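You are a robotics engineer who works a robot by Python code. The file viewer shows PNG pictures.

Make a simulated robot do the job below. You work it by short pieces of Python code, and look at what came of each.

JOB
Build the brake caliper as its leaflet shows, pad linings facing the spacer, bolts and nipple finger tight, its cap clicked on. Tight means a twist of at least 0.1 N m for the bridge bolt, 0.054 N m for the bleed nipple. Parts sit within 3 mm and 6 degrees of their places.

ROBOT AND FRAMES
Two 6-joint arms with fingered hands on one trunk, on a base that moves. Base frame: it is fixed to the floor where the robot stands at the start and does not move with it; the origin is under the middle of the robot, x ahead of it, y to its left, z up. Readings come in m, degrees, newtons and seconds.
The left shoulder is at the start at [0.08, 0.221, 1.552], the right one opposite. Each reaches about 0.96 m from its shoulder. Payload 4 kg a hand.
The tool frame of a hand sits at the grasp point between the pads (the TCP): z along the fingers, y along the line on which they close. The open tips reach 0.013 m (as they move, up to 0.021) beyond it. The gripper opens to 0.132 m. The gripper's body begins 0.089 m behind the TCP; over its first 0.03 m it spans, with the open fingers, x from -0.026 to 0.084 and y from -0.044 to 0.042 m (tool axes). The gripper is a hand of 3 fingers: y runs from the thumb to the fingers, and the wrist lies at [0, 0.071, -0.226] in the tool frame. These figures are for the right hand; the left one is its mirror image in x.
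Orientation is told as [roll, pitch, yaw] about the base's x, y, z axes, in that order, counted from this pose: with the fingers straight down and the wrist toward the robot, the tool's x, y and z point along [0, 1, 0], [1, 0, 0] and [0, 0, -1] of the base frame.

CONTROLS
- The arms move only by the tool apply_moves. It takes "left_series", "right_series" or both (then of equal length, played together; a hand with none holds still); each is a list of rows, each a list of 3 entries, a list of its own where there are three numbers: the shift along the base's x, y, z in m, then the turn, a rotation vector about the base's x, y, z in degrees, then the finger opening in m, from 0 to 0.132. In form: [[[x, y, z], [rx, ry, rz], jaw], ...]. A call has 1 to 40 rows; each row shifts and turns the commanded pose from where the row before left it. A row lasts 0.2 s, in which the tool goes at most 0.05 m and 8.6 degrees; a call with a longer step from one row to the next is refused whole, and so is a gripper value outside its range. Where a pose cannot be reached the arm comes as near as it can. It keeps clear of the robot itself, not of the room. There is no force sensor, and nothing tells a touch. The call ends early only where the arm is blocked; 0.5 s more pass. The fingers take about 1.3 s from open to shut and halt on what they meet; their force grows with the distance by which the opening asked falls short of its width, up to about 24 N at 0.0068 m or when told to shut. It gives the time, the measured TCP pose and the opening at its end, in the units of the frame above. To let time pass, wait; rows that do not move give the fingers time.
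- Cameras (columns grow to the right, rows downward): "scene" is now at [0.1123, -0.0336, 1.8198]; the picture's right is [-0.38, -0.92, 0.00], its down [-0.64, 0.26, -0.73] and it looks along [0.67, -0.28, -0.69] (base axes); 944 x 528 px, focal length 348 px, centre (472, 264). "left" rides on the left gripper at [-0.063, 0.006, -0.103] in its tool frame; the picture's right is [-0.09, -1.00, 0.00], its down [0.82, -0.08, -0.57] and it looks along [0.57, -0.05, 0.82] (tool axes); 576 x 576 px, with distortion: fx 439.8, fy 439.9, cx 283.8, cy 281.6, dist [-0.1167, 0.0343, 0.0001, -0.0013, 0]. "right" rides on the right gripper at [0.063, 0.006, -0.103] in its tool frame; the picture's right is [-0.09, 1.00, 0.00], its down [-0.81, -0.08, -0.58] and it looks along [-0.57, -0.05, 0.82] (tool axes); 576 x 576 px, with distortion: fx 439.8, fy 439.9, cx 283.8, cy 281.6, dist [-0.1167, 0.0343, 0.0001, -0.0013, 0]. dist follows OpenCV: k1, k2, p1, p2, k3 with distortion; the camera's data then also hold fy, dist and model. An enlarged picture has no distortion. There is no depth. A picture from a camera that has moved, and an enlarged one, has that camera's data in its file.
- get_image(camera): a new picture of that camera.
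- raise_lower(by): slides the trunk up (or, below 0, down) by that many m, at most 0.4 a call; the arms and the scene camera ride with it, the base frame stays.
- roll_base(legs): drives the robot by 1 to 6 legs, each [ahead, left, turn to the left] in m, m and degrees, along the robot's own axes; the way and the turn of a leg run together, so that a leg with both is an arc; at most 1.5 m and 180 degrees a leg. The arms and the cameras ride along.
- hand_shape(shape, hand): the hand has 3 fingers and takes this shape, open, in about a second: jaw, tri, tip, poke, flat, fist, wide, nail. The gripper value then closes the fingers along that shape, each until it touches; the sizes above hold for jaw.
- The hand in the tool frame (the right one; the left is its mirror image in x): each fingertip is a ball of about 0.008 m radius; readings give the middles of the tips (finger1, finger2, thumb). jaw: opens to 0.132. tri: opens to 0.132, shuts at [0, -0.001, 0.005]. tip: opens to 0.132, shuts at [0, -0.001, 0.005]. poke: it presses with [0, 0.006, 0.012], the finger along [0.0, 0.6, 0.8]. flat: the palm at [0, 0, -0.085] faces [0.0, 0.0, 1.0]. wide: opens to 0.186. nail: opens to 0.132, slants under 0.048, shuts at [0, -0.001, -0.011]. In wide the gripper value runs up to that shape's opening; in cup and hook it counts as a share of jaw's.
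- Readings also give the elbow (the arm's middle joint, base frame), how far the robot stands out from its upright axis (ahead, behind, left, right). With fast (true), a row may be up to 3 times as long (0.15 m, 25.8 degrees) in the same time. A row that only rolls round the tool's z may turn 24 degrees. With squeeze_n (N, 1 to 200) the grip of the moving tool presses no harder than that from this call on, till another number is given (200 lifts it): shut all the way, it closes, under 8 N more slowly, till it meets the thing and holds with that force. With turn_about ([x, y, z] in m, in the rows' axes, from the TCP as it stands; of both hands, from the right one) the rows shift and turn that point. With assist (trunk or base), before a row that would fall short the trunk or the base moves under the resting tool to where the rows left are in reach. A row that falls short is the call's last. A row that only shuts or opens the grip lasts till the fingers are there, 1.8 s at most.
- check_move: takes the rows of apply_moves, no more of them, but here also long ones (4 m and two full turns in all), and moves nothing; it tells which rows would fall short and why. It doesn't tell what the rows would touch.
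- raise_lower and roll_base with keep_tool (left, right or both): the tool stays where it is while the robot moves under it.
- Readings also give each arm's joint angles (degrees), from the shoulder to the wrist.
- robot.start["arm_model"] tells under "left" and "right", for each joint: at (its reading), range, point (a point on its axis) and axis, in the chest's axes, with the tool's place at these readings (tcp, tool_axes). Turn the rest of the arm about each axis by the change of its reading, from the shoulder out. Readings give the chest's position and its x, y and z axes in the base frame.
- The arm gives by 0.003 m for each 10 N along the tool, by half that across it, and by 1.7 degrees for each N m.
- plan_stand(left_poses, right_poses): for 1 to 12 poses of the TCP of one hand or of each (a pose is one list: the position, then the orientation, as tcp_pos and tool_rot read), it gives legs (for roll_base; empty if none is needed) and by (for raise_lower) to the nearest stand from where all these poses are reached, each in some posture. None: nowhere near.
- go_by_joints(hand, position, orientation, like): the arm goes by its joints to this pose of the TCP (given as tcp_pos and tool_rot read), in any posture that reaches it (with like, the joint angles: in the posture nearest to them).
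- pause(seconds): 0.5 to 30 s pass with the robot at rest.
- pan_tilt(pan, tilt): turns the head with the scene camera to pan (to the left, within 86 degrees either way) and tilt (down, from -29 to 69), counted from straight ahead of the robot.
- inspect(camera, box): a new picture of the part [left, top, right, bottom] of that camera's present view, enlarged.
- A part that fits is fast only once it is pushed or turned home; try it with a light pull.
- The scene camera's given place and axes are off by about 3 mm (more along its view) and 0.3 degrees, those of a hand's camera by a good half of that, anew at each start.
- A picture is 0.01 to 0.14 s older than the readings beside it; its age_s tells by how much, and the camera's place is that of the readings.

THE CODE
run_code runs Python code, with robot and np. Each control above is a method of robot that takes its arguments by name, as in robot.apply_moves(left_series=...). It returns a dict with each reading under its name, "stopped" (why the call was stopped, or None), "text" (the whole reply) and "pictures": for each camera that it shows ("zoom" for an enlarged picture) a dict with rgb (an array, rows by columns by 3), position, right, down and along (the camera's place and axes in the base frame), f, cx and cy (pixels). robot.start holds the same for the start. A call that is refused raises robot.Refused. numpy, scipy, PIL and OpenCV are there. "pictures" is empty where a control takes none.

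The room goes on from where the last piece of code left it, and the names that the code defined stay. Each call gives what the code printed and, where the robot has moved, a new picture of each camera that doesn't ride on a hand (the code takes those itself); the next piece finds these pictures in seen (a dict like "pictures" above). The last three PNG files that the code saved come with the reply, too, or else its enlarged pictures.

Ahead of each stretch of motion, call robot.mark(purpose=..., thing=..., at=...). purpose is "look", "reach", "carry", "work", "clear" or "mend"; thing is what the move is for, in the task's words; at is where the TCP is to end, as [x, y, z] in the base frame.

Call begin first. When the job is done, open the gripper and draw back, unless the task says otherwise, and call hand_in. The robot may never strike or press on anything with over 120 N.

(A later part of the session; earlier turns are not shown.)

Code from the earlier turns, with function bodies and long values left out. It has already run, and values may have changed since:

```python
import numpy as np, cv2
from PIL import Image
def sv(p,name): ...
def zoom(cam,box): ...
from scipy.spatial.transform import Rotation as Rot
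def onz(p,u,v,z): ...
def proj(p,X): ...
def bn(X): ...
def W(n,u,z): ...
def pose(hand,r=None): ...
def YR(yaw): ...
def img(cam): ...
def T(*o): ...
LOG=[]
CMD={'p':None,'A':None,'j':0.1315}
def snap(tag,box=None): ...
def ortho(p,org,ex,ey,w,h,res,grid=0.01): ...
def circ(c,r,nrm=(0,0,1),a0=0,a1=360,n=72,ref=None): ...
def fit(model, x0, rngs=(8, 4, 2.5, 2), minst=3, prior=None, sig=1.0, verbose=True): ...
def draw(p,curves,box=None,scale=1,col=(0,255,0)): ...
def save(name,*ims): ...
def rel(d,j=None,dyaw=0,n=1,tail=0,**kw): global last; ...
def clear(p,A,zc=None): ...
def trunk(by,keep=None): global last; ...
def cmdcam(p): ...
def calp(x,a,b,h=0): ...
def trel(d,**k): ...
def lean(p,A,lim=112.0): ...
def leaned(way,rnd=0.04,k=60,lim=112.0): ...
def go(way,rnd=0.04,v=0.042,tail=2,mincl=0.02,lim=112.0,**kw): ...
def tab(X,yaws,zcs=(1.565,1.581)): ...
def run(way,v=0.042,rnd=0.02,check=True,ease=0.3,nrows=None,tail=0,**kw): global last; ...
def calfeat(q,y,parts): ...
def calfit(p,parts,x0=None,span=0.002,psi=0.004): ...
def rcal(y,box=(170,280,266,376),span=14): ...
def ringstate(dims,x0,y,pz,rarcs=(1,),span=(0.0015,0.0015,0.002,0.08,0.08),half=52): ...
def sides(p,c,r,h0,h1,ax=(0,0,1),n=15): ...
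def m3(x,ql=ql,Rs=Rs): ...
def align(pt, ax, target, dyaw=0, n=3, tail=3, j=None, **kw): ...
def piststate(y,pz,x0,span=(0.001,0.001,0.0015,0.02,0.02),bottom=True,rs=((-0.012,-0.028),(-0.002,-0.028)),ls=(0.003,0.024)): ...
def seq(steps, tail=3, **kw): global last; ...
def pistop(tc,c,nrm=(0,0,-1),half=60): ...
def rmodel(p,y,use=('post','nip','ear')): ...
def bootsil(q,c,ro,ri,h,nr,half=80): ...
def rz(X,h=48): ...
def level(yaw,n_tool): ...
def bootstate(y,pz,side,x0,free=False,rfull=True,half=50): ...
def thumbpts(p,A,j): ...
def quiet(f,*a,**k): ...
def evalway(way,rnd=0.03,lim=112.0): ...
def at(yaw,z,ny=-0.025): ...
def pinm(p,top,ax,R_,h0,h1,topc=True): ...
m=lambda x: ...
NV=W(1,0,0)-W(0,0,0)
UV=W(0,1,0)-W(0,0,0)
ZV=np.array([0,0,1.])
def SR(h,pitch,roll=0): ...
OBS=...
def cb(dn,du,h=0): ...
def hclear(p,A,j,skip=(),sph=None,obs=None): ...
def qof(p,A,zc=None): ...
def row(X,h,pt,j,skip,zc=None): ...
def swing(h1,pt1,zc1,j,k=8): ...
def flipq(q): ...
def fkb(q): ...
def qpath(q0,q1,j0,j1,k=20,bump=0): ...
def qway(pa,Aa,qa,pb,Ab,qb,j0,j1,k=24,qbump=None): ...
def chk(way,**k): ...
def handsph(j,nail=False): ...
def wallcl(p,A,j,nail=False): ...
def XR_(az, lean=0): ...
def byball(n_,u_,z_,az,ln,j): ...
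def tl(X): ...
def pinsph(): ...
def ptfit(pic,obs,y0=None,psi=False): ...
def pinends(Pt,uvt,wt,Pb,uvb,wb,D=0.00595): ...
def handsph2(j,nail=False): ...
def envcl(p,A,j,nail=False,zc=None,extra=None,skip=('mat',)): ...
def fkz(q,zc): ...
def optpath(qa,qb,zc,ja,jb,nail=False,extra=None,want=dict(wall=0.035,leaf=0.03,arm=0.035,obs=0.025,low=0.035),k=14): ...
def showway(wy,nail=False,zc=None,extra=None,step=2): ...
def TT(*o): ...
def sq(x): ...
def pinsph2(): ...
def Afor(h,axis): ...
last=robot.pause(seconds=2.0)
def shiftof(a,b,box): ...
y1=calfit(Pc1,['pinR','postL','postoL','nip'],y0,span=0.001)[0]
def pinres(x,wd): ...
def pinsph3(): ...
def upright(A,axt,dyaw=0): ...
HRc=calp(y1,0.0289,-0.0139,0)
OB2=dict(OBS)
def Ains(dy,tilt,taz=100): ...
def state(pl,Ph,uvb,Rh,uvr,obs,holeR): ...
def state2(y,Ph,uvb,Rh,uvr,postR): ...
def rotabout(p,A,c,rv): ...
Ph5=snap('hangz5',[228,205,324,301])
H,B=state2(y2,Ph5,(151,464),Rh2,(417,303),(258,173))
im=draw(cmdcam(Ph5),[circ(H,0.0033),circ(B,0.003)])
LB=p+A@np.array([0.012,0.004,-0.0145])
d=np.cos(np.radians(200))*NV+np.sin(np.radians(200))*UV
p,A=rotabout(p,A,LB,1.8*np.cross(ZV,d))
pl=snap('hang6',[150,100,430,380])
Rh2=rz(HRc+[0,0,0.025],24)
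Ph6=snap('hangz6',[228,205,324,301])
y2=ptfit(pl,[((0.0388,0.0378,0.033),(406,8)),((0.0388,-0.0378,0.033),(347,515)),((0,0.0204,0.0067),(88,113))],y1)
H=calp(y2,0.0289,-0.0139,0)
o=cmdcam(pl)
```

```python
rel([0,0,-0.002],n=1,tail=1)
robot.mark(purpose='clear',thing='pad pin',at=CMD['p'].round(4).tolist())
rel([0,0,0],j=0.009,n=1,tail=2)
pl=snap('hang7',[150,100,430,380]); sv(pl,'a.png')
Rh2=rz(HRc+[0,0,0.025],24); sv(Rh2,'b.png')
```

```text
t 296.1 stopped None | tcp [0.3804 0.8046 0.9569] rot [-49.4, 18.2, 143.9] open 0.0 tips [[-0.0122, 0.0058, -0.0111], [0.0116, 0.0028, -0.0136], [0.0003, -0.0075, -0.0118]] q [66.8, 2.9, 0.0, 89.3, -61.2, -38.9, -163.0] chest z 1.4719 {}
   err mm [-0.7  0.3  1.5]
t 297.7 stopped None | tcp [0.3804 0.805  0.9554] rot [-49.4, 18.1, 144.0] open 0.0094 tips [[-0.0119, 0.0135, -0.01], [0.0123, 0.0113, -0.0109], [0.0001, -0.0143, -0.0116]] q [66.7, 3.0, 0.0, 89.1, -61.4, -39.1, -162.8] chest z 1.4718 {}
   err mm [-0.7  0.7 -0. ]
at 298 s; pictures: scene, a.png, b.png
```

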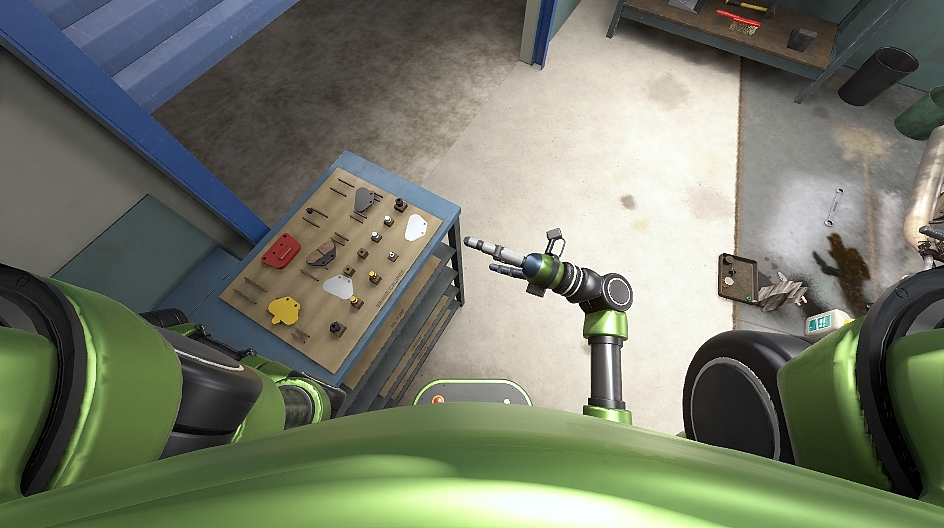

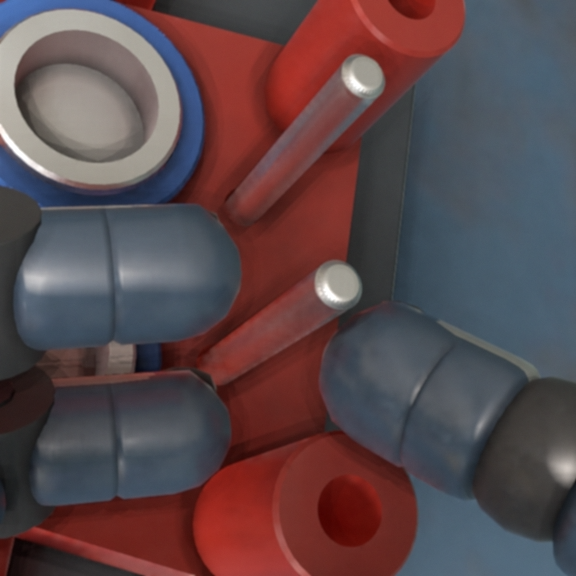

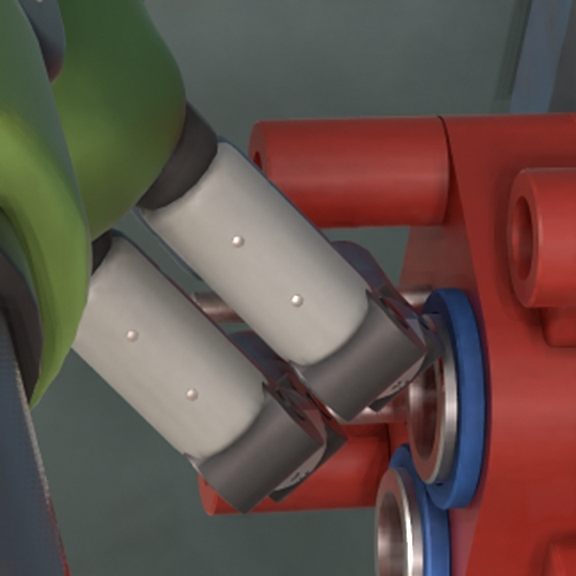

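```python
o=cmdcam(pl); Bs=onz(o,239,208,0.932); 
y2=ptfit(pl,[((0.0289,0.0139,0),(239,208)),((0.0388,-0.0378,0.033),(350,510)),((0,0.0204,0.0067),(84,101)),((0.0289,0.0139,0.044),(364,74))],y1)
H=calp(y2,0.0289,-0.0139,0)
print([np.round((bn(onz(o,340,283,H[2]+h_))-bn(H))*1000,1) for h_ in(0.042,0.044,0.046,0.048)])
def views(X,rad,maxn=8):
    c=[]
    for i,l in enumerate(LOG):
        if 'cmdA' not in l: continue
        pc=cmdcam(l); v=X-np.array(pc['position'])
        if v@pc['along']<=0: continue
        uv=np.array([np.ravel(proj(pc,X+rad*(a*NV+b*UV))) for a,b in((1,0),(-1,0),(0,1),(0,-1))])
        if uv.min()>0 and uv.max()<576: c.append((round(pc['f']/np.linalg.norm(v)/1000*(-v[2]/np.linalg.norm(v)),2),i,l['tag']))
    return sorted(c)[::-1][:maxn]
for nm,X in(('shim1',W(0.14,0.366,0.891)),('pad1',W(0.238,0.317,0.9)),('spacer',W(0.217,0.486,0.9)),('pad2',W(0.248,0.128,0.9)),('shim2',W(0.066,0.126,0.891)),('bridge',W(0.333,0.364,0.9))): print(nm,views(X,0.035,6))
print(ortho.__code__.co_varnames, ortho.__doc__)
```

```text
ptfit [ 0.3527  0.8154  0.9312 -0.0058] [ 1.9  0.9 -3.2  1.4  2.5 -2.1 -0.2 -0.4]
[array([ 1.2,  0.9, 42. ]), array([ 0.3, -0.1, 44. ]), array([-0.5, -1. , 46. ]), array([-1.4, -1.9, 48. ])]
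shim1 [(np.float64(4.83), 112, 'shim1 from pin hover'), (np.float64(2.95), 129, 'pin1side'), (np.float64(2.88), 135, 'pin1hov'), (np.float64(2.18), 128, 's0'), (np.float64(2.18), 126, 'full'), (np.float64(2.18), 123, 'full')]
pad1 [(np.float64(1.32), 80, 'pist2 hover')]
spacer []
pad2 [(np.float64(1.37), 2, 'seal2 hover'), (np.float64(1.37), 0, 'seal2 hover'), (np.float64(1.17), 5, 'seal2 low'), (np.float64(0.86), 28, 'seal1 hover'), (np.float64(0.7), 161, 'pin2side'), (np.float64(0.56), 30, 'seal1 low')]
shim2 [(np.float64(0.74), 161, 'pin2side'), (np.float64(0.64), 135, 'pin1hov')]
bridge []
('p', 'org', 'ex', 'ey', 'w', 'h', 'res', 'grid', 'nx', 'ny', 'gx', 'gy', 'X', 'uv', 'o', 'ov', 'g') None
at 298 s; pictures: none, as the robot has not moved
```

```python
def sz(X,w=130):
    ps=img('scene'); uv=np.ravel(proj(ps,X)); h=w*528/944
    return zoom('scene',[int(uv[0]-w/2),int(uv[1]-h/2),int(uv[0]+w/2),int(uv[1]+h/2)])
def orth(p,X,half=0.055,res=0.00025,grid=0.01):
    # top view: image right = -u, image up = +n
    n=int(2*half/res); a=(np.arange(n)-n/2+0.5)*res
    gx,gy=np.meshgrid(a,a); Pw=X+(-gx[...,None])*UV+(-gy[...,None])*NV
    uv=np.array(proj(p,Pw.reshape(-1,3))).reshape(n,n,2).astype(np.float32)
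    o=cv2.remap(p['rgb'],uv[...,0],uv[...,1],cv2.INTER_CUBIC)
    if grid:
        ov=o.copy()
        for k in np.arange(-int(half/grid),int(half/grid)+1):
            c=int(round(n/2+k*grid/res)); col=(255,0,255) if k==0 else (0,255,255)
            cv2.line(ov,(c,0),(c,n),col,1); cv2.line(ov,(0,c),(n,c),col,1)
        o=cv2.addWeighted(o,0.75,ov,0.25,0)
    return o
PARTS={'shim1':(0.135,0.365,0.892),'pad1':(0.235,0.317,0.903),'spacer':(0.215,0.486,0.903),'pad2':(0.24,0.128,0.908),'shim2':(0.06,0.126,0.892),'bridge':(0.33,0.364,0.903)}
SZ={k:sz(W(*v)) for k,v in PARTS.items()}
O=[orth(SZ[k],W(*v)) for k,v in PARTS.items()]
Image.fromarray(np.vstack([np.hstack(O[:3]),np.hstack(O[3:])])).save('a.png')
Image.fromarray(orth(cmdcam(LOG[112]),W(0.14,0.366,0.893),res=0.000125)).save('b.png')
```

```text
at 298 s; pictures: a.png, b.png
```

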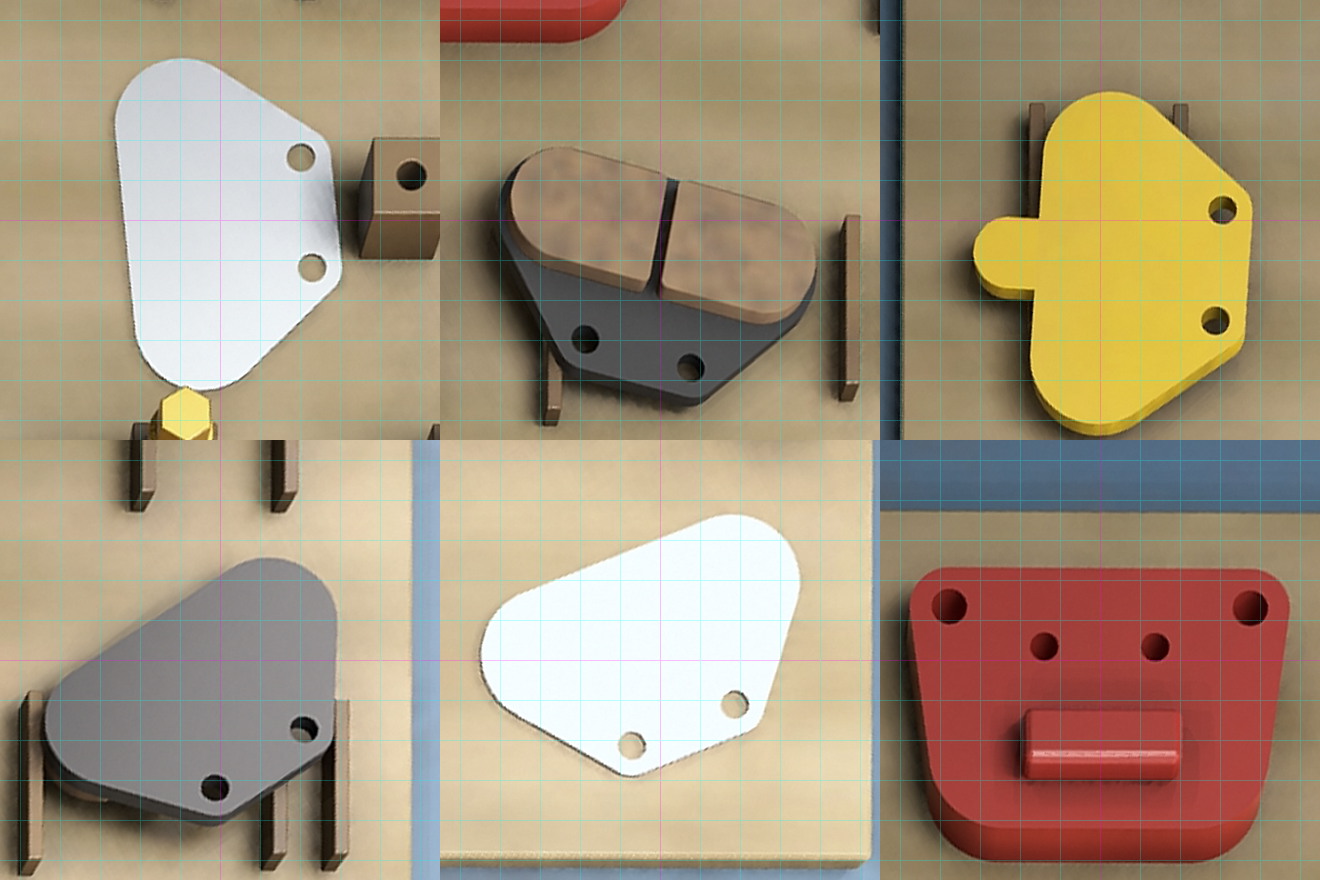

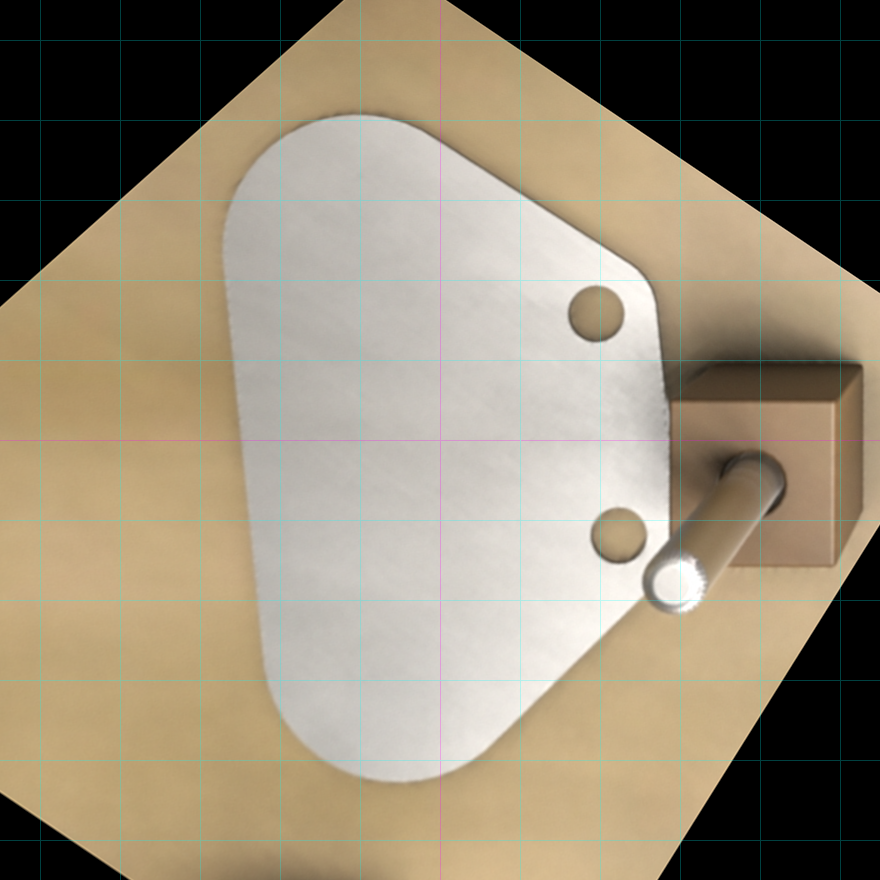

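```python
def VY(az): return YR(az-40.5)
print('caliper')
for z_ in(0.985,0.96,0.932):
    o=[]
    for zc in(1.50,1.52,1.54,1.56,1.585):
        c=clear(W(0.363,0.817,z_),VY(0),zc); o.append('--' if c is None else 'q6 %.0f D %.3f cl %.3f'%(c['q6'],c['D'],c['cl']))
    print(z_,o)
G={'shim2':(0.067,0.127,0.886,-158.7),'pad1':(0.226,0.319,0.893,165),'spacer':(0.21,0.478,0.895,-94),'pad2':(0.243,0.124,0.897,-146),'shim1':(0.143,0.403,0.886,-84),'bridge':(0.322,0.364,0.91,0)}
for k,(n_,u_,z_,az) in G.items():
    for zc in(1.47,1.53,1.585):
        q=qof(W(n_,u_,z_),VY(az),zc); c=clear(W(n_,u_,z_),VY(az),zc)
        print(k,zc,None if q is None else (np.round(q).astype(int).tolist(),round(c['D'],3),round(c['cl'],3)))
print(bn(np.array(last['right_tcp_pos'])),last['right_tool_rot'],bn(np.array(last['right_elbow'])))
pr=img('right'); print(bn(np.array(pr['position'])))
pR_,AR_=pose('right'); print([np.round(bn(pR_+AR_@np.array(t)),3) for t in last['right_fingertips']])
```

```text
caliper
0.985 ['q6 131 D 0.664 cl 0.009', 'q6 127 D 0.673 cl 0.025', 'q6 124 D 0.682 cl 0.042', 'q6 120 D 0.692 cl 0.060', 'q6 114 D 0.705 cl 0.085']
0.96 ['q6 126 D 0.675 cl 0.004', 'q6 123 D 0.685 cl 0.021', 'q6 119 D 0.695 cl 0.040', 'q6 114 D 0.705 cl 0.061', 'q6 104 D 0.719 cl 0.077']
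0.932 ['q6 121 D 0.689 cl 0.001', 'q6 117 D 0.699 cl 0.020', 'q6 111 D 0.710 cl 0.044', 'q6 102 D 0.721 cl 0.067', '--']
shim2 1.47 ([-16, 18, 0, 76, -40, -98, -87], np.float64(0.612), np.float64(0.273))
shim2 1.53 ([-16, 19, 0, 64, -40, -90, -80], np.float64(0.649), np.float64(0.299))
shim2 1.585 ([-16, 23, 0, 48, -41, -81, -72], np.float64(0.686), np.float64(0.333))
pad1 1.47 ([18, -2, 0, 102, -19, -65, -151], np.float64(0.51), np.float64(0.194))
pad1 1.53 ([18, -2, 0, 92, -21, -55, -147], np.float64(0.553), np.float64(0.217))
pad1 1.585 ([18, 0, 0, 81, -24, -46, -142], np.float64(0.595), np.float64(0.23))
spacer 1.47 ([31, -2, 0, 103, -40, -114, -78], np.float64(0.507), np.float64(0.157))
spacer 1.53 ([32, -2, 0, 93, -38, -106, -71], np.float64(0.55), np.float64(0.157))
spacer 1.585 ([32, -1, 0, 82, -36, -99, -65], np.float64(0.592), np.float64(0.157))
pad2 1.47 ([1, 34, 0, 52, -40, -89, -85], np.float64(0.679), np.float64(0.29))
pad2 1.53 ([1, 40, 0, 31, -41, -77, -76], np.float64(0.711), np.float64(0.324))
pad2 1.585 None
shim1 1.47 ([17, -2, 0, 102, -32, -127, -54], np.float64(0.512), np.float64(0.195))
shim1 1.53 ([17, -2, 0, 91, -29, -118, -48], np.float64(0.556), np.float64(0.198))
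shim1 1.585 ([17, 0, 0, 80, -27, -110, -43], np.float64(0.598), np.float64(0.198))
bridge 1.47 ([37, 28, 0, 64, 19, -129, 31], np.float64(0.648), np.float64(0.145))
bridge 1.53 ([37, 30, 0, 51, 17, -118, 26], np.float64(0.68), np.float64(0.162))
bridge 1.585 ([37, 37, 0, 28, 15, -103, 22], np.float64(0.714), np.float64(0.203))
[-0.1774  0.1928  1.1025] [45.7, 66.6, -168.9] [-0.5518  0.4709  1.1185]
[-0.2684  0.1258  1.1426]
[array([-0.189,  0.158,  1.037]), array([-0.192,  0.181,  1.03 ]), array([-0.155,  0.217,  1.171])]
at 298 s; pictures: none, as the robot has not moved
```

```python
robot.mark(purpose='clear',thing='pad pin',at=(CMD['p']+[0,0,0.112]).round(4).tolist())
trunk(0.113,'right')
Pk=snap('pinsdone',[130,100,430,400]); sv(Pk,'a.png')
c_=cb(0.0289,-0.0139,0.044); OBS['pinR']=(c_[0],c_[1],0.003,c_[2])
OBS['b2']=(0.141,0.152,0.0095,0.918); OBS['b2blk']=(0.141,0.152,0.0125,0.905)
Ah=VY(-158.7); ph=W(0.067,0.128,0.93)
print([(k,round(v*1000,1)) for k,v in hclear(ph-[0,0,0.044],Ah,0,sph=handsph(0.058,True))[:4]])
pv=ph+[0,0,0.05]
qa=qof(CMD['p'],CMD['A']); qb=qof(pv,Ah); print(qa,qb)
wy=qway(CMD['p'],CMD['A'],qa,pv,Ah,qb,0.009,0.06,k=20)+[(ph,Ah,0.06)]
showway(wy,True); print(chk(wy,rnd=0.015))
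```

```text
t 300.0 stopped None | tcp [0.3804 0.8059 1.0687] rot [-49.4, 18.1, 144.0] open 0.0092 tips [[-0.0119, 0.0135, -0.01], [0.0123, 0.0113, -0.0109], [0.0001, -0.0139, -0.0122]] q [66.7, 2.9, 0.0, 89.4, -61.1, -39.1, -163.2] chest z 1.583 {}
   err mm [-0.7  1.6  0.3] [-0.835, 0.005]
[('b2', -4.3), ('mat', -3.0), ('b2blk', -1.6), ('b1', 37.4)]
[  65.9624    2.993     0.       89.2056  -61.797   -39.5347 -162.3517] [-16.0531  18.086    0.      72.6095 -40.0626 -95.3069 -84.8547]
[0.392 0.766 1.058] pitch 42 {'wall': 0.057, 'leaf': 0.073, 'arm': 0.056, 'obs': 0.082, 'low': 0.154}
[0.405 0.686 1.04 ] pitch 49 {'wall': 0.044, 'leaf': 0.109, 'arm': 0.097, 'obs': 0.111, 'low': 0.138}
[0.406 0.603 1.024] pitch 56 {'wall': 0.042, 'leaf': 0.135, 'arm': 0.138, 'obs': 0.16, 'low': 0.124}
[0.395 0.521 1.011] pitch 63 {'wall': 0.052, 'leaf': 0.169, 'arm': 0.175, 'obs': 0.115, 'low': 0.112}
[0.371 0.44  1.   ] pitch 69 {'wall': 0.057, 'leaf': 0.209, 'arm': 0.208, 'obs': 0.075, 'low': 0.103}
[0.336 0.364 0.992] pitch 74 {'wall': 0.06, 'leaf': 0.257, 'arm': 0.223, 'obs': 0.069, 'low': 0.097}
[0.29  0.295 0.986] pitch 79 {'wall': 0.103, 'leaf': 0.308, 'arm': 0.239, 'obs': 0.071, 'low': 0.093}
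[0.235 0.234 0.982] pitch 83 {'wall': 0.155, 'leaf': 0.361, 'arm': 0.257, 'obs': 0.076, 'low': 0.091}
[0.172 0.183 0.98 ] pitch 87 {'wall': 0.215, 'leaf': 0.407, 'arm': 0.278, 'obs': 0.063, 'low': 0.091}
[0.103 0.143 0.98 ] pitch 89 {'wall': 0.281, 'leaf': 0.445, 'arm': 0.3, 'obs': 0.065, 'low': 0.092}
[0.067 0.128 0.93 ] pitch 90 {'wall': 0.316, 'leaf': 0.462, 'arm': 0.318, 'obs': 0.025, 'low': 0.043}
[0.067 0.128 0.93 ] pitch 90 {'wall': 0.316, 'leaf': 0.462, 'arm': 0.318, 'obs': 0.025, 'low': 0.043}
(28, 'every row is in reach\nleft fingertips at the last pose, as now bent (base frame): [[0.518, -0.317, 0.94], [0.511, -0.34, 0.941], [0.539, -0.337, 0.942]]')
at 300 s; pictures: scene, a.png
```

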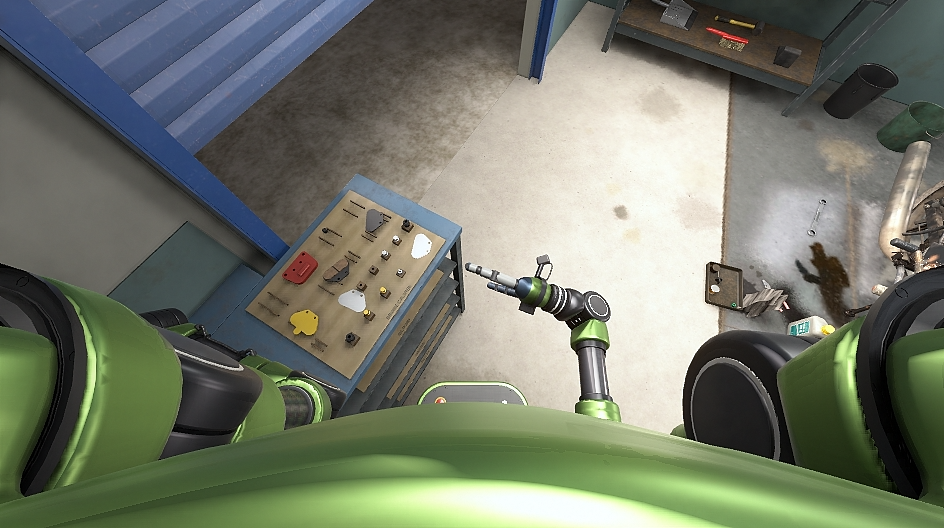

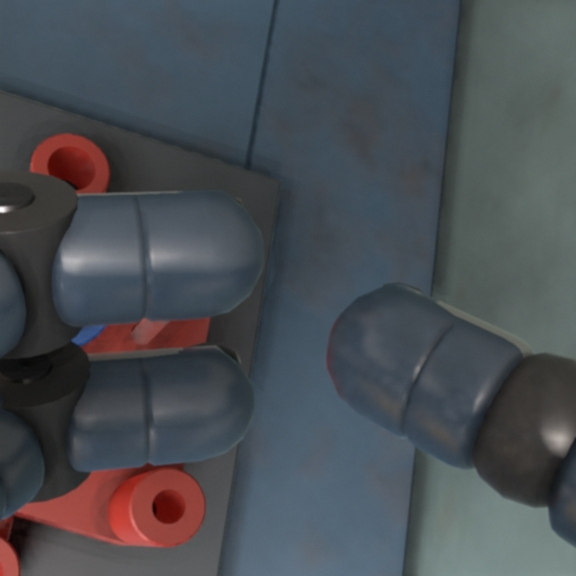

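```python
robot.mark(purpose='reach',thing='shim',at=W(0.066,0.127,0.886).round(4).tolist())
ph=W(0.064,0.127,0.925)
wy=qway(CMD['p'],CMD['A'],qa,pv,Ah,qb,0.009,0.052,k=20)+[(ph,Ah,0.052)]
run(wy,rnd=0.015,tail=2)
S1=snap('shim2h'); sv(S1,'a.png')
Rs1=rz(W(0.09,0.135,0.905),80); sv(Rs1,'b.png')
Zs1=sz(W(0.09,0.135,0.905)); sv(Zs1,'c.png')
```

```text
t 306.6 stopped None | tcp [0.0639 0.1274 0.9256] rot [0.1, -0.1, 160.9] open 0.0509 tips [[-0.0119, 0.0345, -0.0089], [0.0119, 0.0346, -0.0083], [0.0001, -0.0352, -0.0101]] q [-16.4, 18.9, 0.0, 62.7, -39.5, -88.4, -78.4] chest z 1.5825 {}
   err mm (n,u,z) [-0.1  0.4  0.6] rows 30
at 307 s; pictures: scene, a.png, b.png, c.png
```

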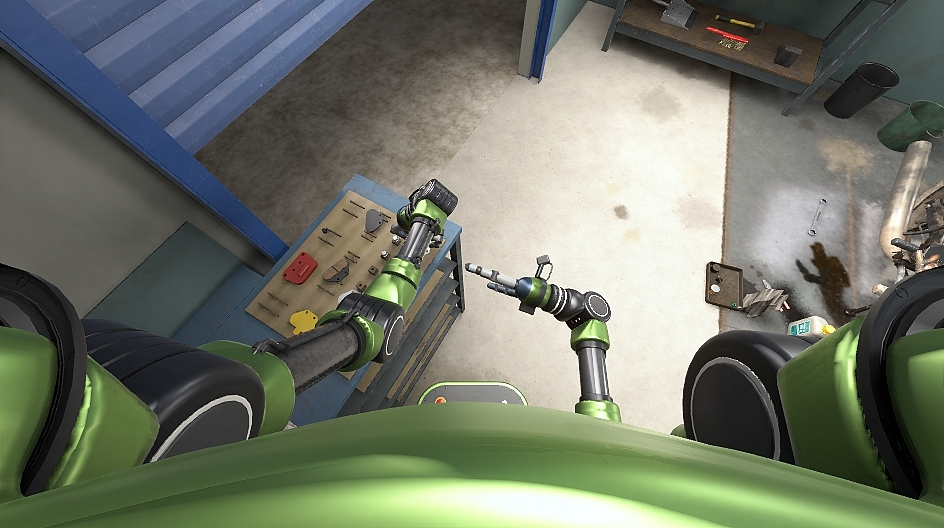

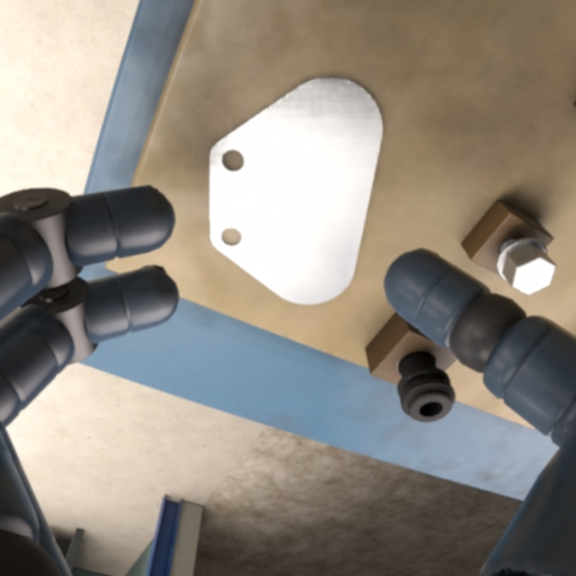

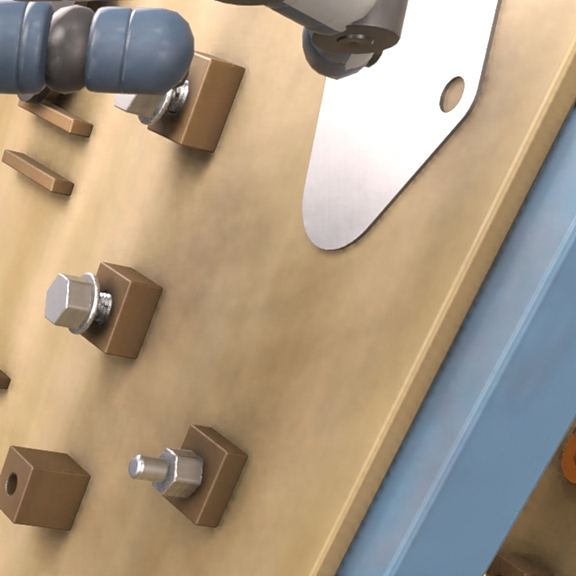

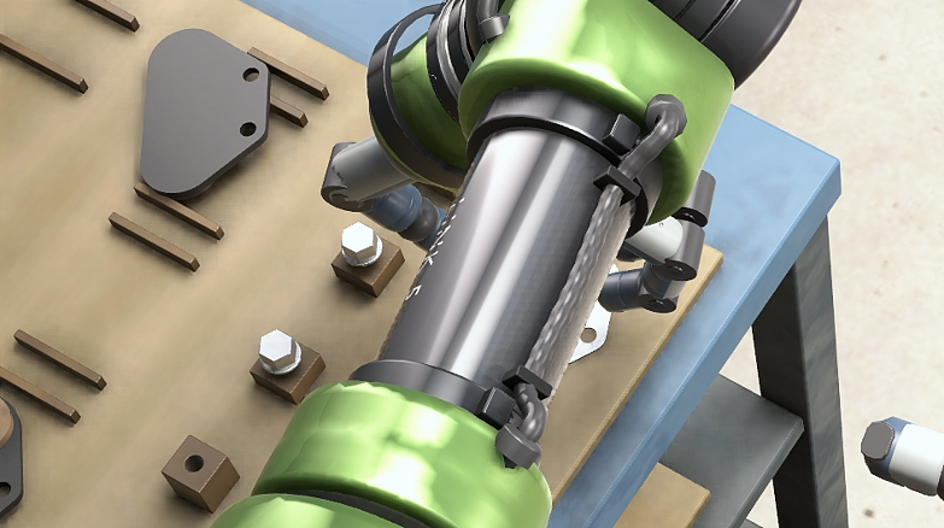

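```python
SHP=dict(lb=0.025,lr=0.017,hr=0.0035,cr=0.0075,ha=0.0289,hb=0.0139)
def outline(g=SHP,step=0.0015):
    cs=[((g['ha'],g['hb']),g['cr']),((0,g['lb']),g['lr']),((0,-g['lb']),g['lr']),((g['ha'],-g['hb']),g['cr'])]
    d=np.array([g['ha'],g['hb']-g['lb']]); L_=np.linalg.norm(d); phi=np.arctan2(d[1],d[0])+np.arccos((g['lr']-g['cr'])/L_)
    an=[(0,phi),(phi,np.pi),(np.pi,2*np.pi-phi),(2*np.pi-phi,2*np.pi)]; ns=(5,26,26,5); ls=(20,33,20,18); P=[]
    for i,((c,r_),(a0,a1)) in enumerate(zip(cs,an)):
        for a in np.linspace(a0,a1,ns[i]): P.append((c[0]+r_*np.cos(a),c[1]+r_*np.sin(a)))
        c2,r2=cs[(i+1)%4]; q=(c2[0]+r2*np.cos(a1),c2[1]+r2*np.sin(a1)); p0_=np.array(P[-1])
        for t in np.linspace(0,1,ls[i]+1)[1:-1]: P.append(tuple(p0_*(1-t)+np.array(q)*t))
    return np.array(P)
def plate(x):
    # x = n,u,z,az(deg)[,tilt about a, tilt about b] -> origin, axes (a,b,up)
    a=np.radians(x[3]); ea=np.cos(a)*NV+np.sin(a)*UV; M=np.c_[ea,np.cross(ZV,ea),ZV]
    if len(x)>4: M=M@Rot.from_rotvec(np.radians([x[4],x[5],0])).as_matrix()
    return W(x[0],x[1],x[2]),M
def pp(x,a,b,h=0): o,M=plate(x); return o+M@np.array([a,b,h])
def platecurves(x,g=SHP):
    o,M=plate(x); P=outline(g); th=np.linspace(0,2*np.pi,36,endpoint=False)
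    return [o+P@M[:,:2].T]+[o+(np.c_[g['ha']+g['hr']*np.cos(th),s*g['hb']+g['hr']*np.sin(th)])@M[:,:2].T for s in(1,-1)]
def fromholes(pic,uv1,uv2,z_):
    a=bn(onz(pic,*uv1,z_)); b=bn(onz(pic,*uv2,z_)); return a,b,np.linalg.norm(a-b)
S1z=snap('shim2hz',[170,50,440,320]); pc=cmdcam(S1z)
print(fromholes(cmdcam(S1),(233,160),(231,237),0.893))
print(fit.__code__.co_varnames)
x0=np.array([0.076,0.131,0.893,-158.7])
a,b,_=fromholes(cmdcam(S1),(233,160),(231,237),0.893); m=(a+b)/2; x0[:2]=m[:2]-0.0289*np.array([np.cos(np.radians(-158.7)),np.sin(np.radians(-158.7))])
def mod(x):
    g=dict(SHP); g.update(lb=x[4],lr=x[5],cr=x[6],hr=x[7],ha=x[8]); xx=[x[0],x[1],x[2],x[3]*1000]
    return [(pc,c,0,None) for c in platecurves(xx,g)]
r_=fit(mod,np.r_[x0[:3],x0[3]/1000,0.025,0.017,0.0075,0.0035,0.0289],rngs=(12,8,4,2.5,2)); xs=r_[0] if isinstance(r_,tuple) else r_; print(xs.round(5))
save('a.png',draw(pc,[m[1] for m in mod(xs)]))
print('bolt2 top',T((cmdcam(S1),532,274),(Zs1,357,238)),'blk corner',bn(onz(cmdcam(S1),466,254,0.904)))
```

```text
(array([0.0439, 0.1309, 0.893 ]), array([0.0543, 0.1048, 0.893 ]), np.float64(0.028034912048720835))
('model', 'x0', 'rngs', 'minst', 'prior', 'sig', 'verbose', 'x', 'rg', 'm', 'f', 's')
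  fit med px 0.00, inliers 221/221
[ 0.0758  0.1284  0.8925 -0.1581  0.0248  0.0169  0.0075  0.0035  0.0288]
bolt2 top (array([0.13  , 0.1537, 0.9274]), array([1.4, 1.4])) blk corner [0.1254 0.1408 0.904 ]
at 307 s; pictures: a.png
```

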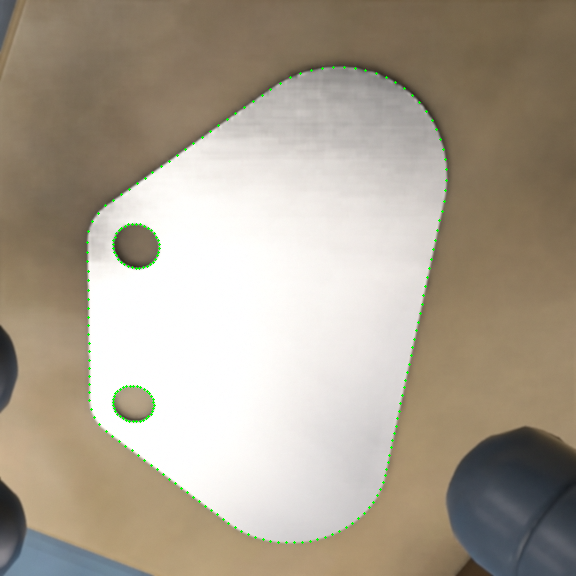

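```python
SHP.update(lb=0.0248,lr=0.0169,ha=0.0288)
XS=np.array([xs[0],xs[1],xs[2],xs[3]*1000]); print(bn(onz(cmdcam(S1),532,274,0.918)))
A=VY(XS[3]); p=pp(XS,0.0128,0,0); p[2]=0.8865
run([(p+[0,0,0.015],A,0.050),(p,A,0.050)],rnd=0.004,nrows=7,tail=2)
S2=snap('shim2d'); sv(S2,'a.png')
Rs2=zoom('right',[380,0,520,140]); sv(Rs2,'b.png')
```

```text
[0.1394 0.1495 0.918 ]
t 308.6 stopped None | tcp [0.0643 0.1232 0.8886] rot [0.0, 0.0, 161.4] open 0.0498 tips [[-0.0118, 0.0329, -0.0092], [0.0122, 0.0331, -0.0092], [0.0007, -0.0341, -0.0107]] q [-16.4, 22.5, 0.0, 50.3, -40.0, -82.1, -72.5] chest z 1.5825 {}
   err mm (n,u,z) [ 0.4 -0.4  2.1] rows 9
at 309 s; pictures: scene, a.png, b.png
```

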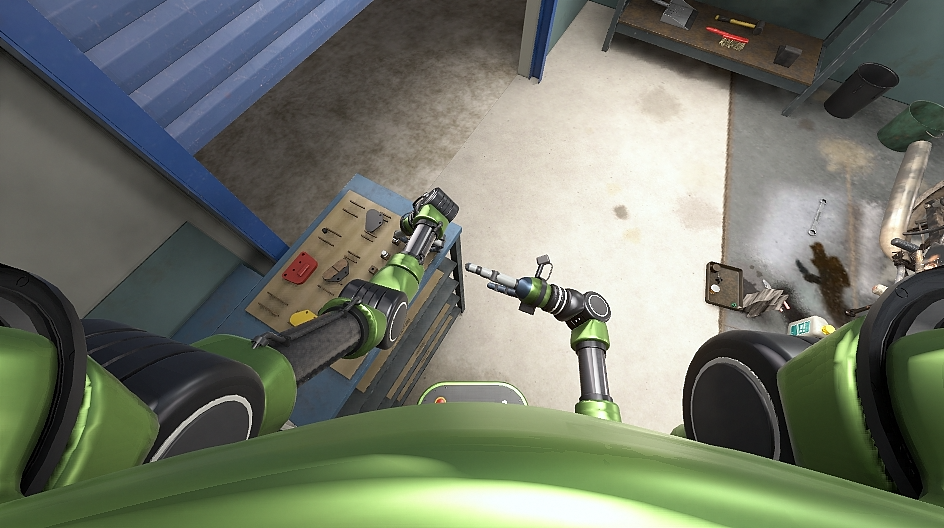

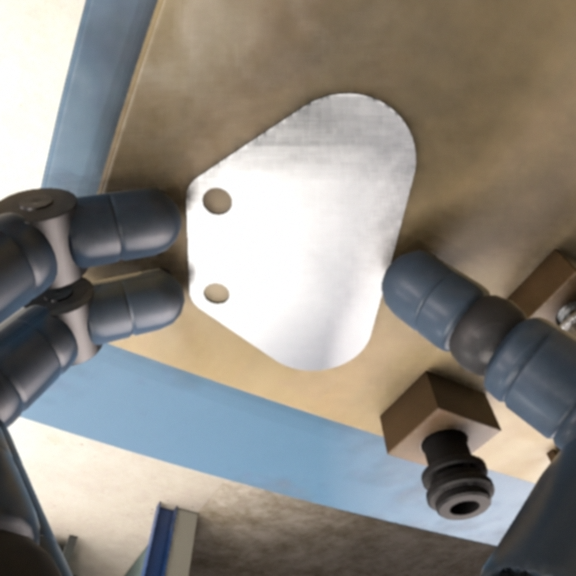

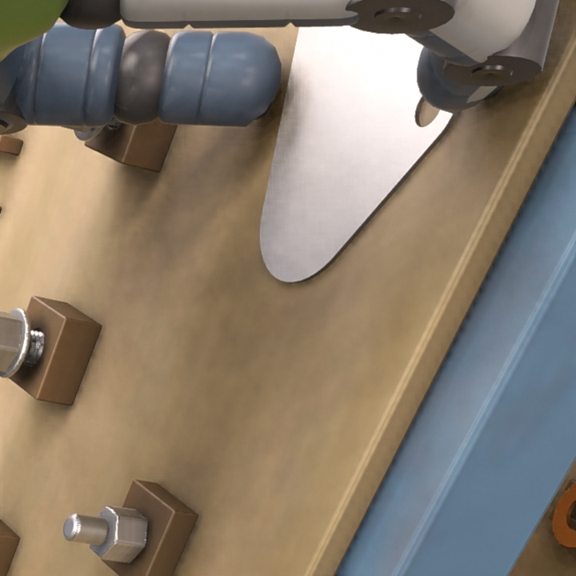

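```python
rel([0,0,0],j=0.0,n=1,tail=1,squeeze_n=5)
S3=snap('shim2g',[140,70,460,390]); Rs3=zoom('right',[420,0,520,100])
rel([0,0,0.008],n=2,tail=2)
S4=snap('shim2l',[140,70,460,390]); Rs4=zoom('right',[420,0,520,100])
save('a.png',S3['rgb'],S4['rgb']); save('b.png',Rs3['rgb'],Rs4['rgb'])
```

```text
t 309.8 stopped None | tcp [0.0632 0.1231 0.8863] rot [0.0, -0.1, 161.4] open 0.0382 tips [[-0.0119, 0.025, -0.0119], [0.0118, 0.0284, -0.0109], [-0.0005, -0.0294, -0.0124]] q [-16.4, 22.5, 0.0, 50.3, -39.9, -82.0, -72.6] chest z 1.5824 {}
   err mm [-0.8 -0.4 -0.2]
t 310.7 stopped None | tcp [0.0651 0.1246 0.8943] rot [0.0, -0.1, 161.4] open 0.0379 tips [[-0.0124, 0.0245, -0.0119], [0.0123, 0.0289, -0.0105], [-0.0006, -0.0286, -0.0124]] q [-16.3, 21.7, 0.0, 52.9, -39.7, -83.4, -73.8] chest z 1.5824 {}
   err mm [ 1.2  1.  -0.2]
at 311 s; pictures: scene, a.png, b.png
```

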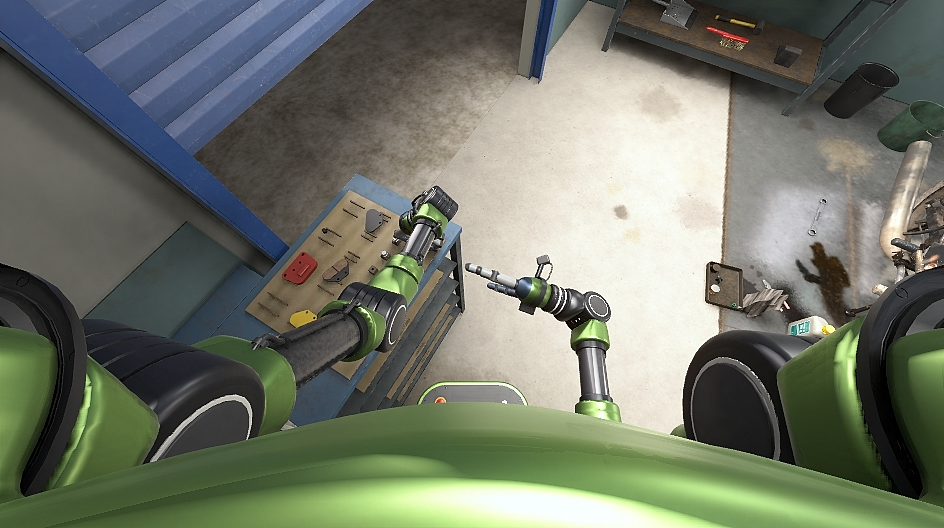

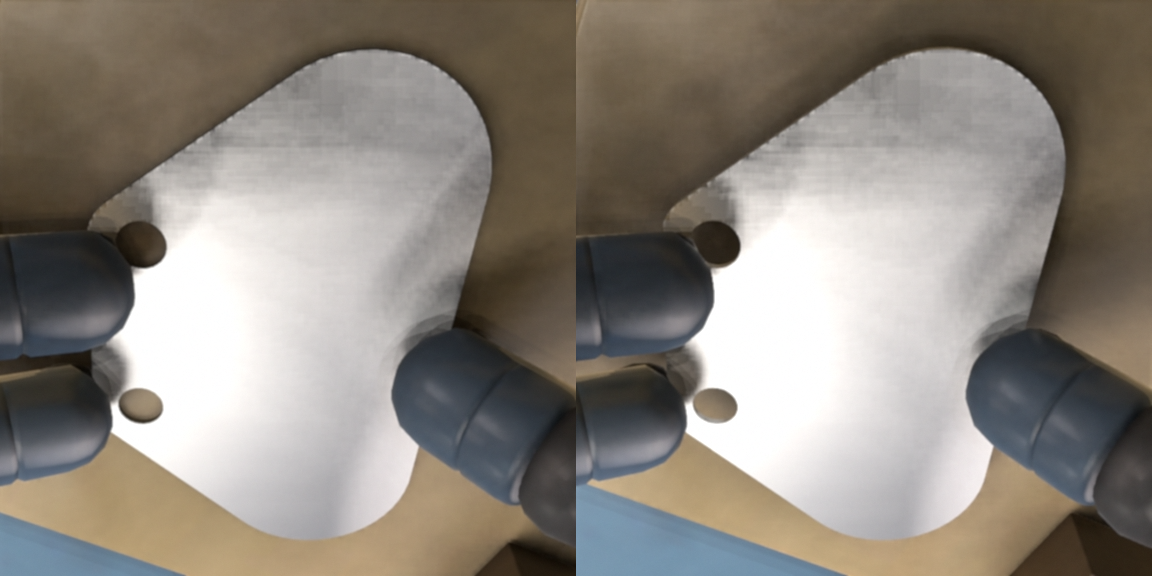

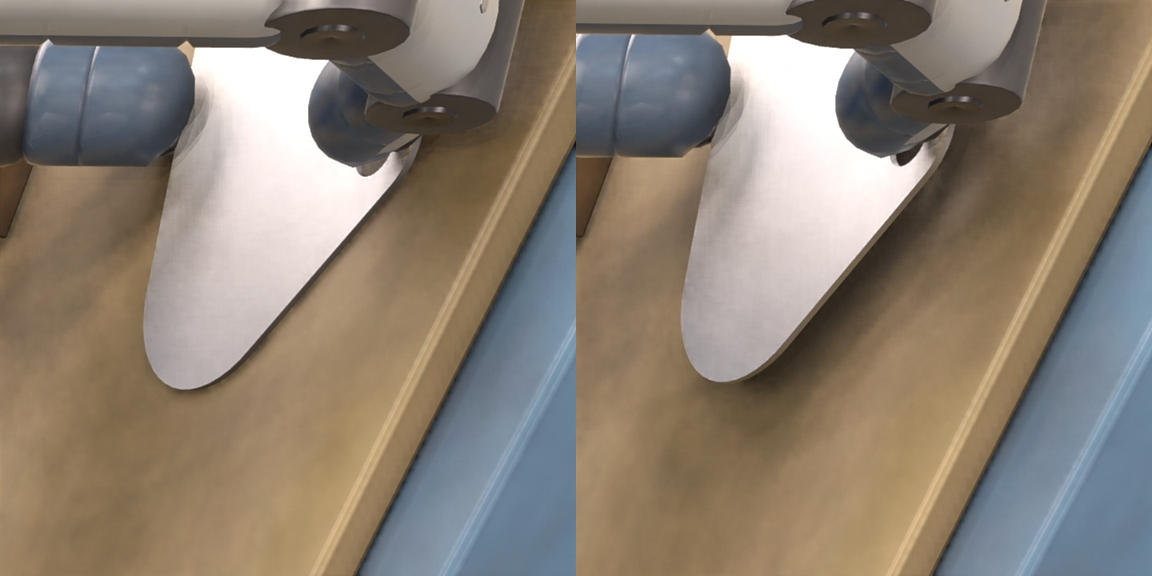

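```python
def platefit(pic,x0,mask=None,tilt=True,rngs=(10,6,4,2.5,2),show=None,g=None,extra=None):
    pc=cmdcam(pic) if 'cmdA' in pic else pic
    def cur(x):
        xx=np.array(x,float).copy(); xx[3:]*=1000; return platecurves(xx,g or SHP)
    x=np.array(x0,float).copy()
    if tilt and len(x)==4: x=np.r_[x,0,0]
    x[3:]/=1000
    keep=[np.ones(len(c),bool) for c in cur(x)]
    if mask is not None:
        P=outline(g or SHP); keep[0]=np.array([mask(a,b) for a,b in P])
    def mod(x):
        out=[]
        for c,k in zip(cur(x),keep):
            idx=np.where(k)[0]
            for seg in np.split(idx,np.where(np.diff(idx)>1)[0]+1):
                if len(seg)>3: out.append((pc,c[seg],0,None))
        return out
    r_=fit(mod,x,rngs=rngs); x=r_[0] if isinstance(r_,tuple) else r_
    if show: save(show,draw(pc,[m[1] for m in mod(x)]))
    x=x.copy(); x[3:]*=1000; return x
MSK=lambda a,b: not((a>0.033 and abs(b)<0.02) or (a<-0.015 and abs(b)<0.016))
x0=XS.copy(); x0[2]+=0.0075
def intool(x):
    o,M=plate(x); print('origin',tl(o).round(4),'holes',tl(pp(x,0.0289,0.0139)).round(4),tl(pp(x,0.0289,-0.0139)).round(4),'normal',(CMD['A'].T@M[:,2]).round(3),'a',(CMD['A'].T@M[:,0]).round(3))
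    return tl(o),CMD['A'].T@M
x=platefit(S4,x0,MSK,show='a.png'); print(x.round(4)); intool(x)
```

```text
fit med px 0.03, inliers 162/172
[   0.0741    0.1284    0.9007 -157.7166    0.1015    0.0235]
origin [-0.0007 -0.0112 -0.0062] holes [ 0.0134  0.0176 -0.0062] [-0.0144  0.0178 -0.0061] normal [-0.002  0.    -1.   ] a [0.007 1.    0.   ]
at 311 s; pictures: a.png
```

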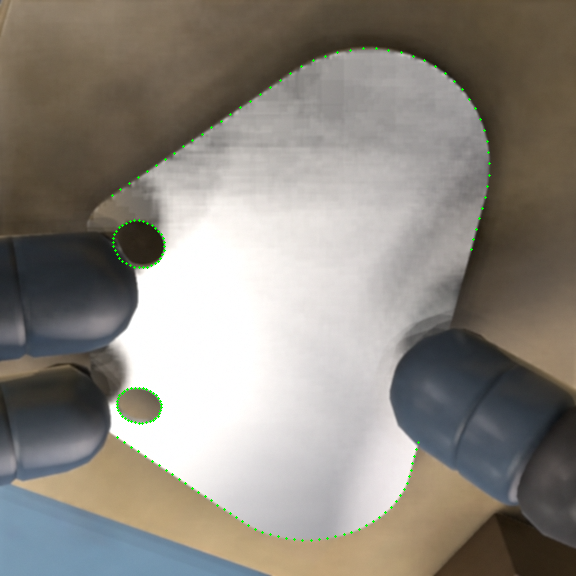

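```python
robot.mark(purpose='mend',thing='shim',at=(CMD['p']-[0,0,0.01]).round(4).tolist())
rel([0,0,-0.008],n=2,tail=0)
rel([0,0,0],j=0.047,n=1,tail=0)
rel([0,0,-0.002],n=1,tail=1)
S2b=snap('shim2d2',[140,70,460,390])
rel([0,0,0],j=0.0,n=1,tail=1,squeeze_n=5)
S3=snap('shim2g',[140,70,460,390]); Rs3=zoom('right',[420,0,520,100])
save('a.png',S2b['rgb'],S3['rgb']); sv(Rs3,'b.png')
```

```text
t 311.5 stopped None | tcp [0.0647 0.1235 0.8868] rot [0.0, -0.1, 161.4] open 0.0379 tips [[-0.0124, 0.0245, -0.0119], [0.0123, 0.0289, -0.0105], [-0.0006, -0.0286, -0.0124]] q [-16.4, 22.4, 0.0, 50.5, -39.8, -82.1, -72.7] chest z 1.5824 {}
   err mm [ 0.7 -0.1  0.3]
t 312.5 stopped None | tcp [0.0648 0.1234 0.887 ] rot [0.0, -0.1, 161.4] open 0.0465 tips [[-0.0119, 0.0293, -0.011], [0.0119, 0.0327, -0.0103], [-0.0002, -0.0321, -0.0122]] q [-16.3, 22.4, 0.0, 50.5, -39.8, -82.1, -72.7] chest z 1.5825 {}
   err mm [ 0.9 -0.2  0.5]
t 313.0 stopped None | tcp [0.0647 0.1234 0.8865] rot [0.0, 0.0, 161.4] open 0.0468 tips [[-0.012, 0.0304, -0.0117], [0.0115, 0.0314, -0.0113], [0.0006, -0.0327, -0.0127]] q [-16.4, 22.6, 0.0, 50.1, -40.0, -82.0, -72.4] chest z 1.5825 {}
   err mm [ 0.7 -0.2  2. ]
t 314.2 stopped None | tcp [0.065  0.1231 0.8863] rot [0.1, -0.1, 161.4] open 0.0386 tips [[-0.0117, 0.0282, -0.0104], [0.0119, 0.0249, -0.0121], [-0.0003, -0.0292, -0.0117]] q [-16.4, 22.6, 0.0, 50.2, -39.9, -81.9, -72.5] chest z 1.5825 {}
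   err mm [ 1.1 -0.4  1.8]
at 314 s; pictures: scene, a.png, b.png
```

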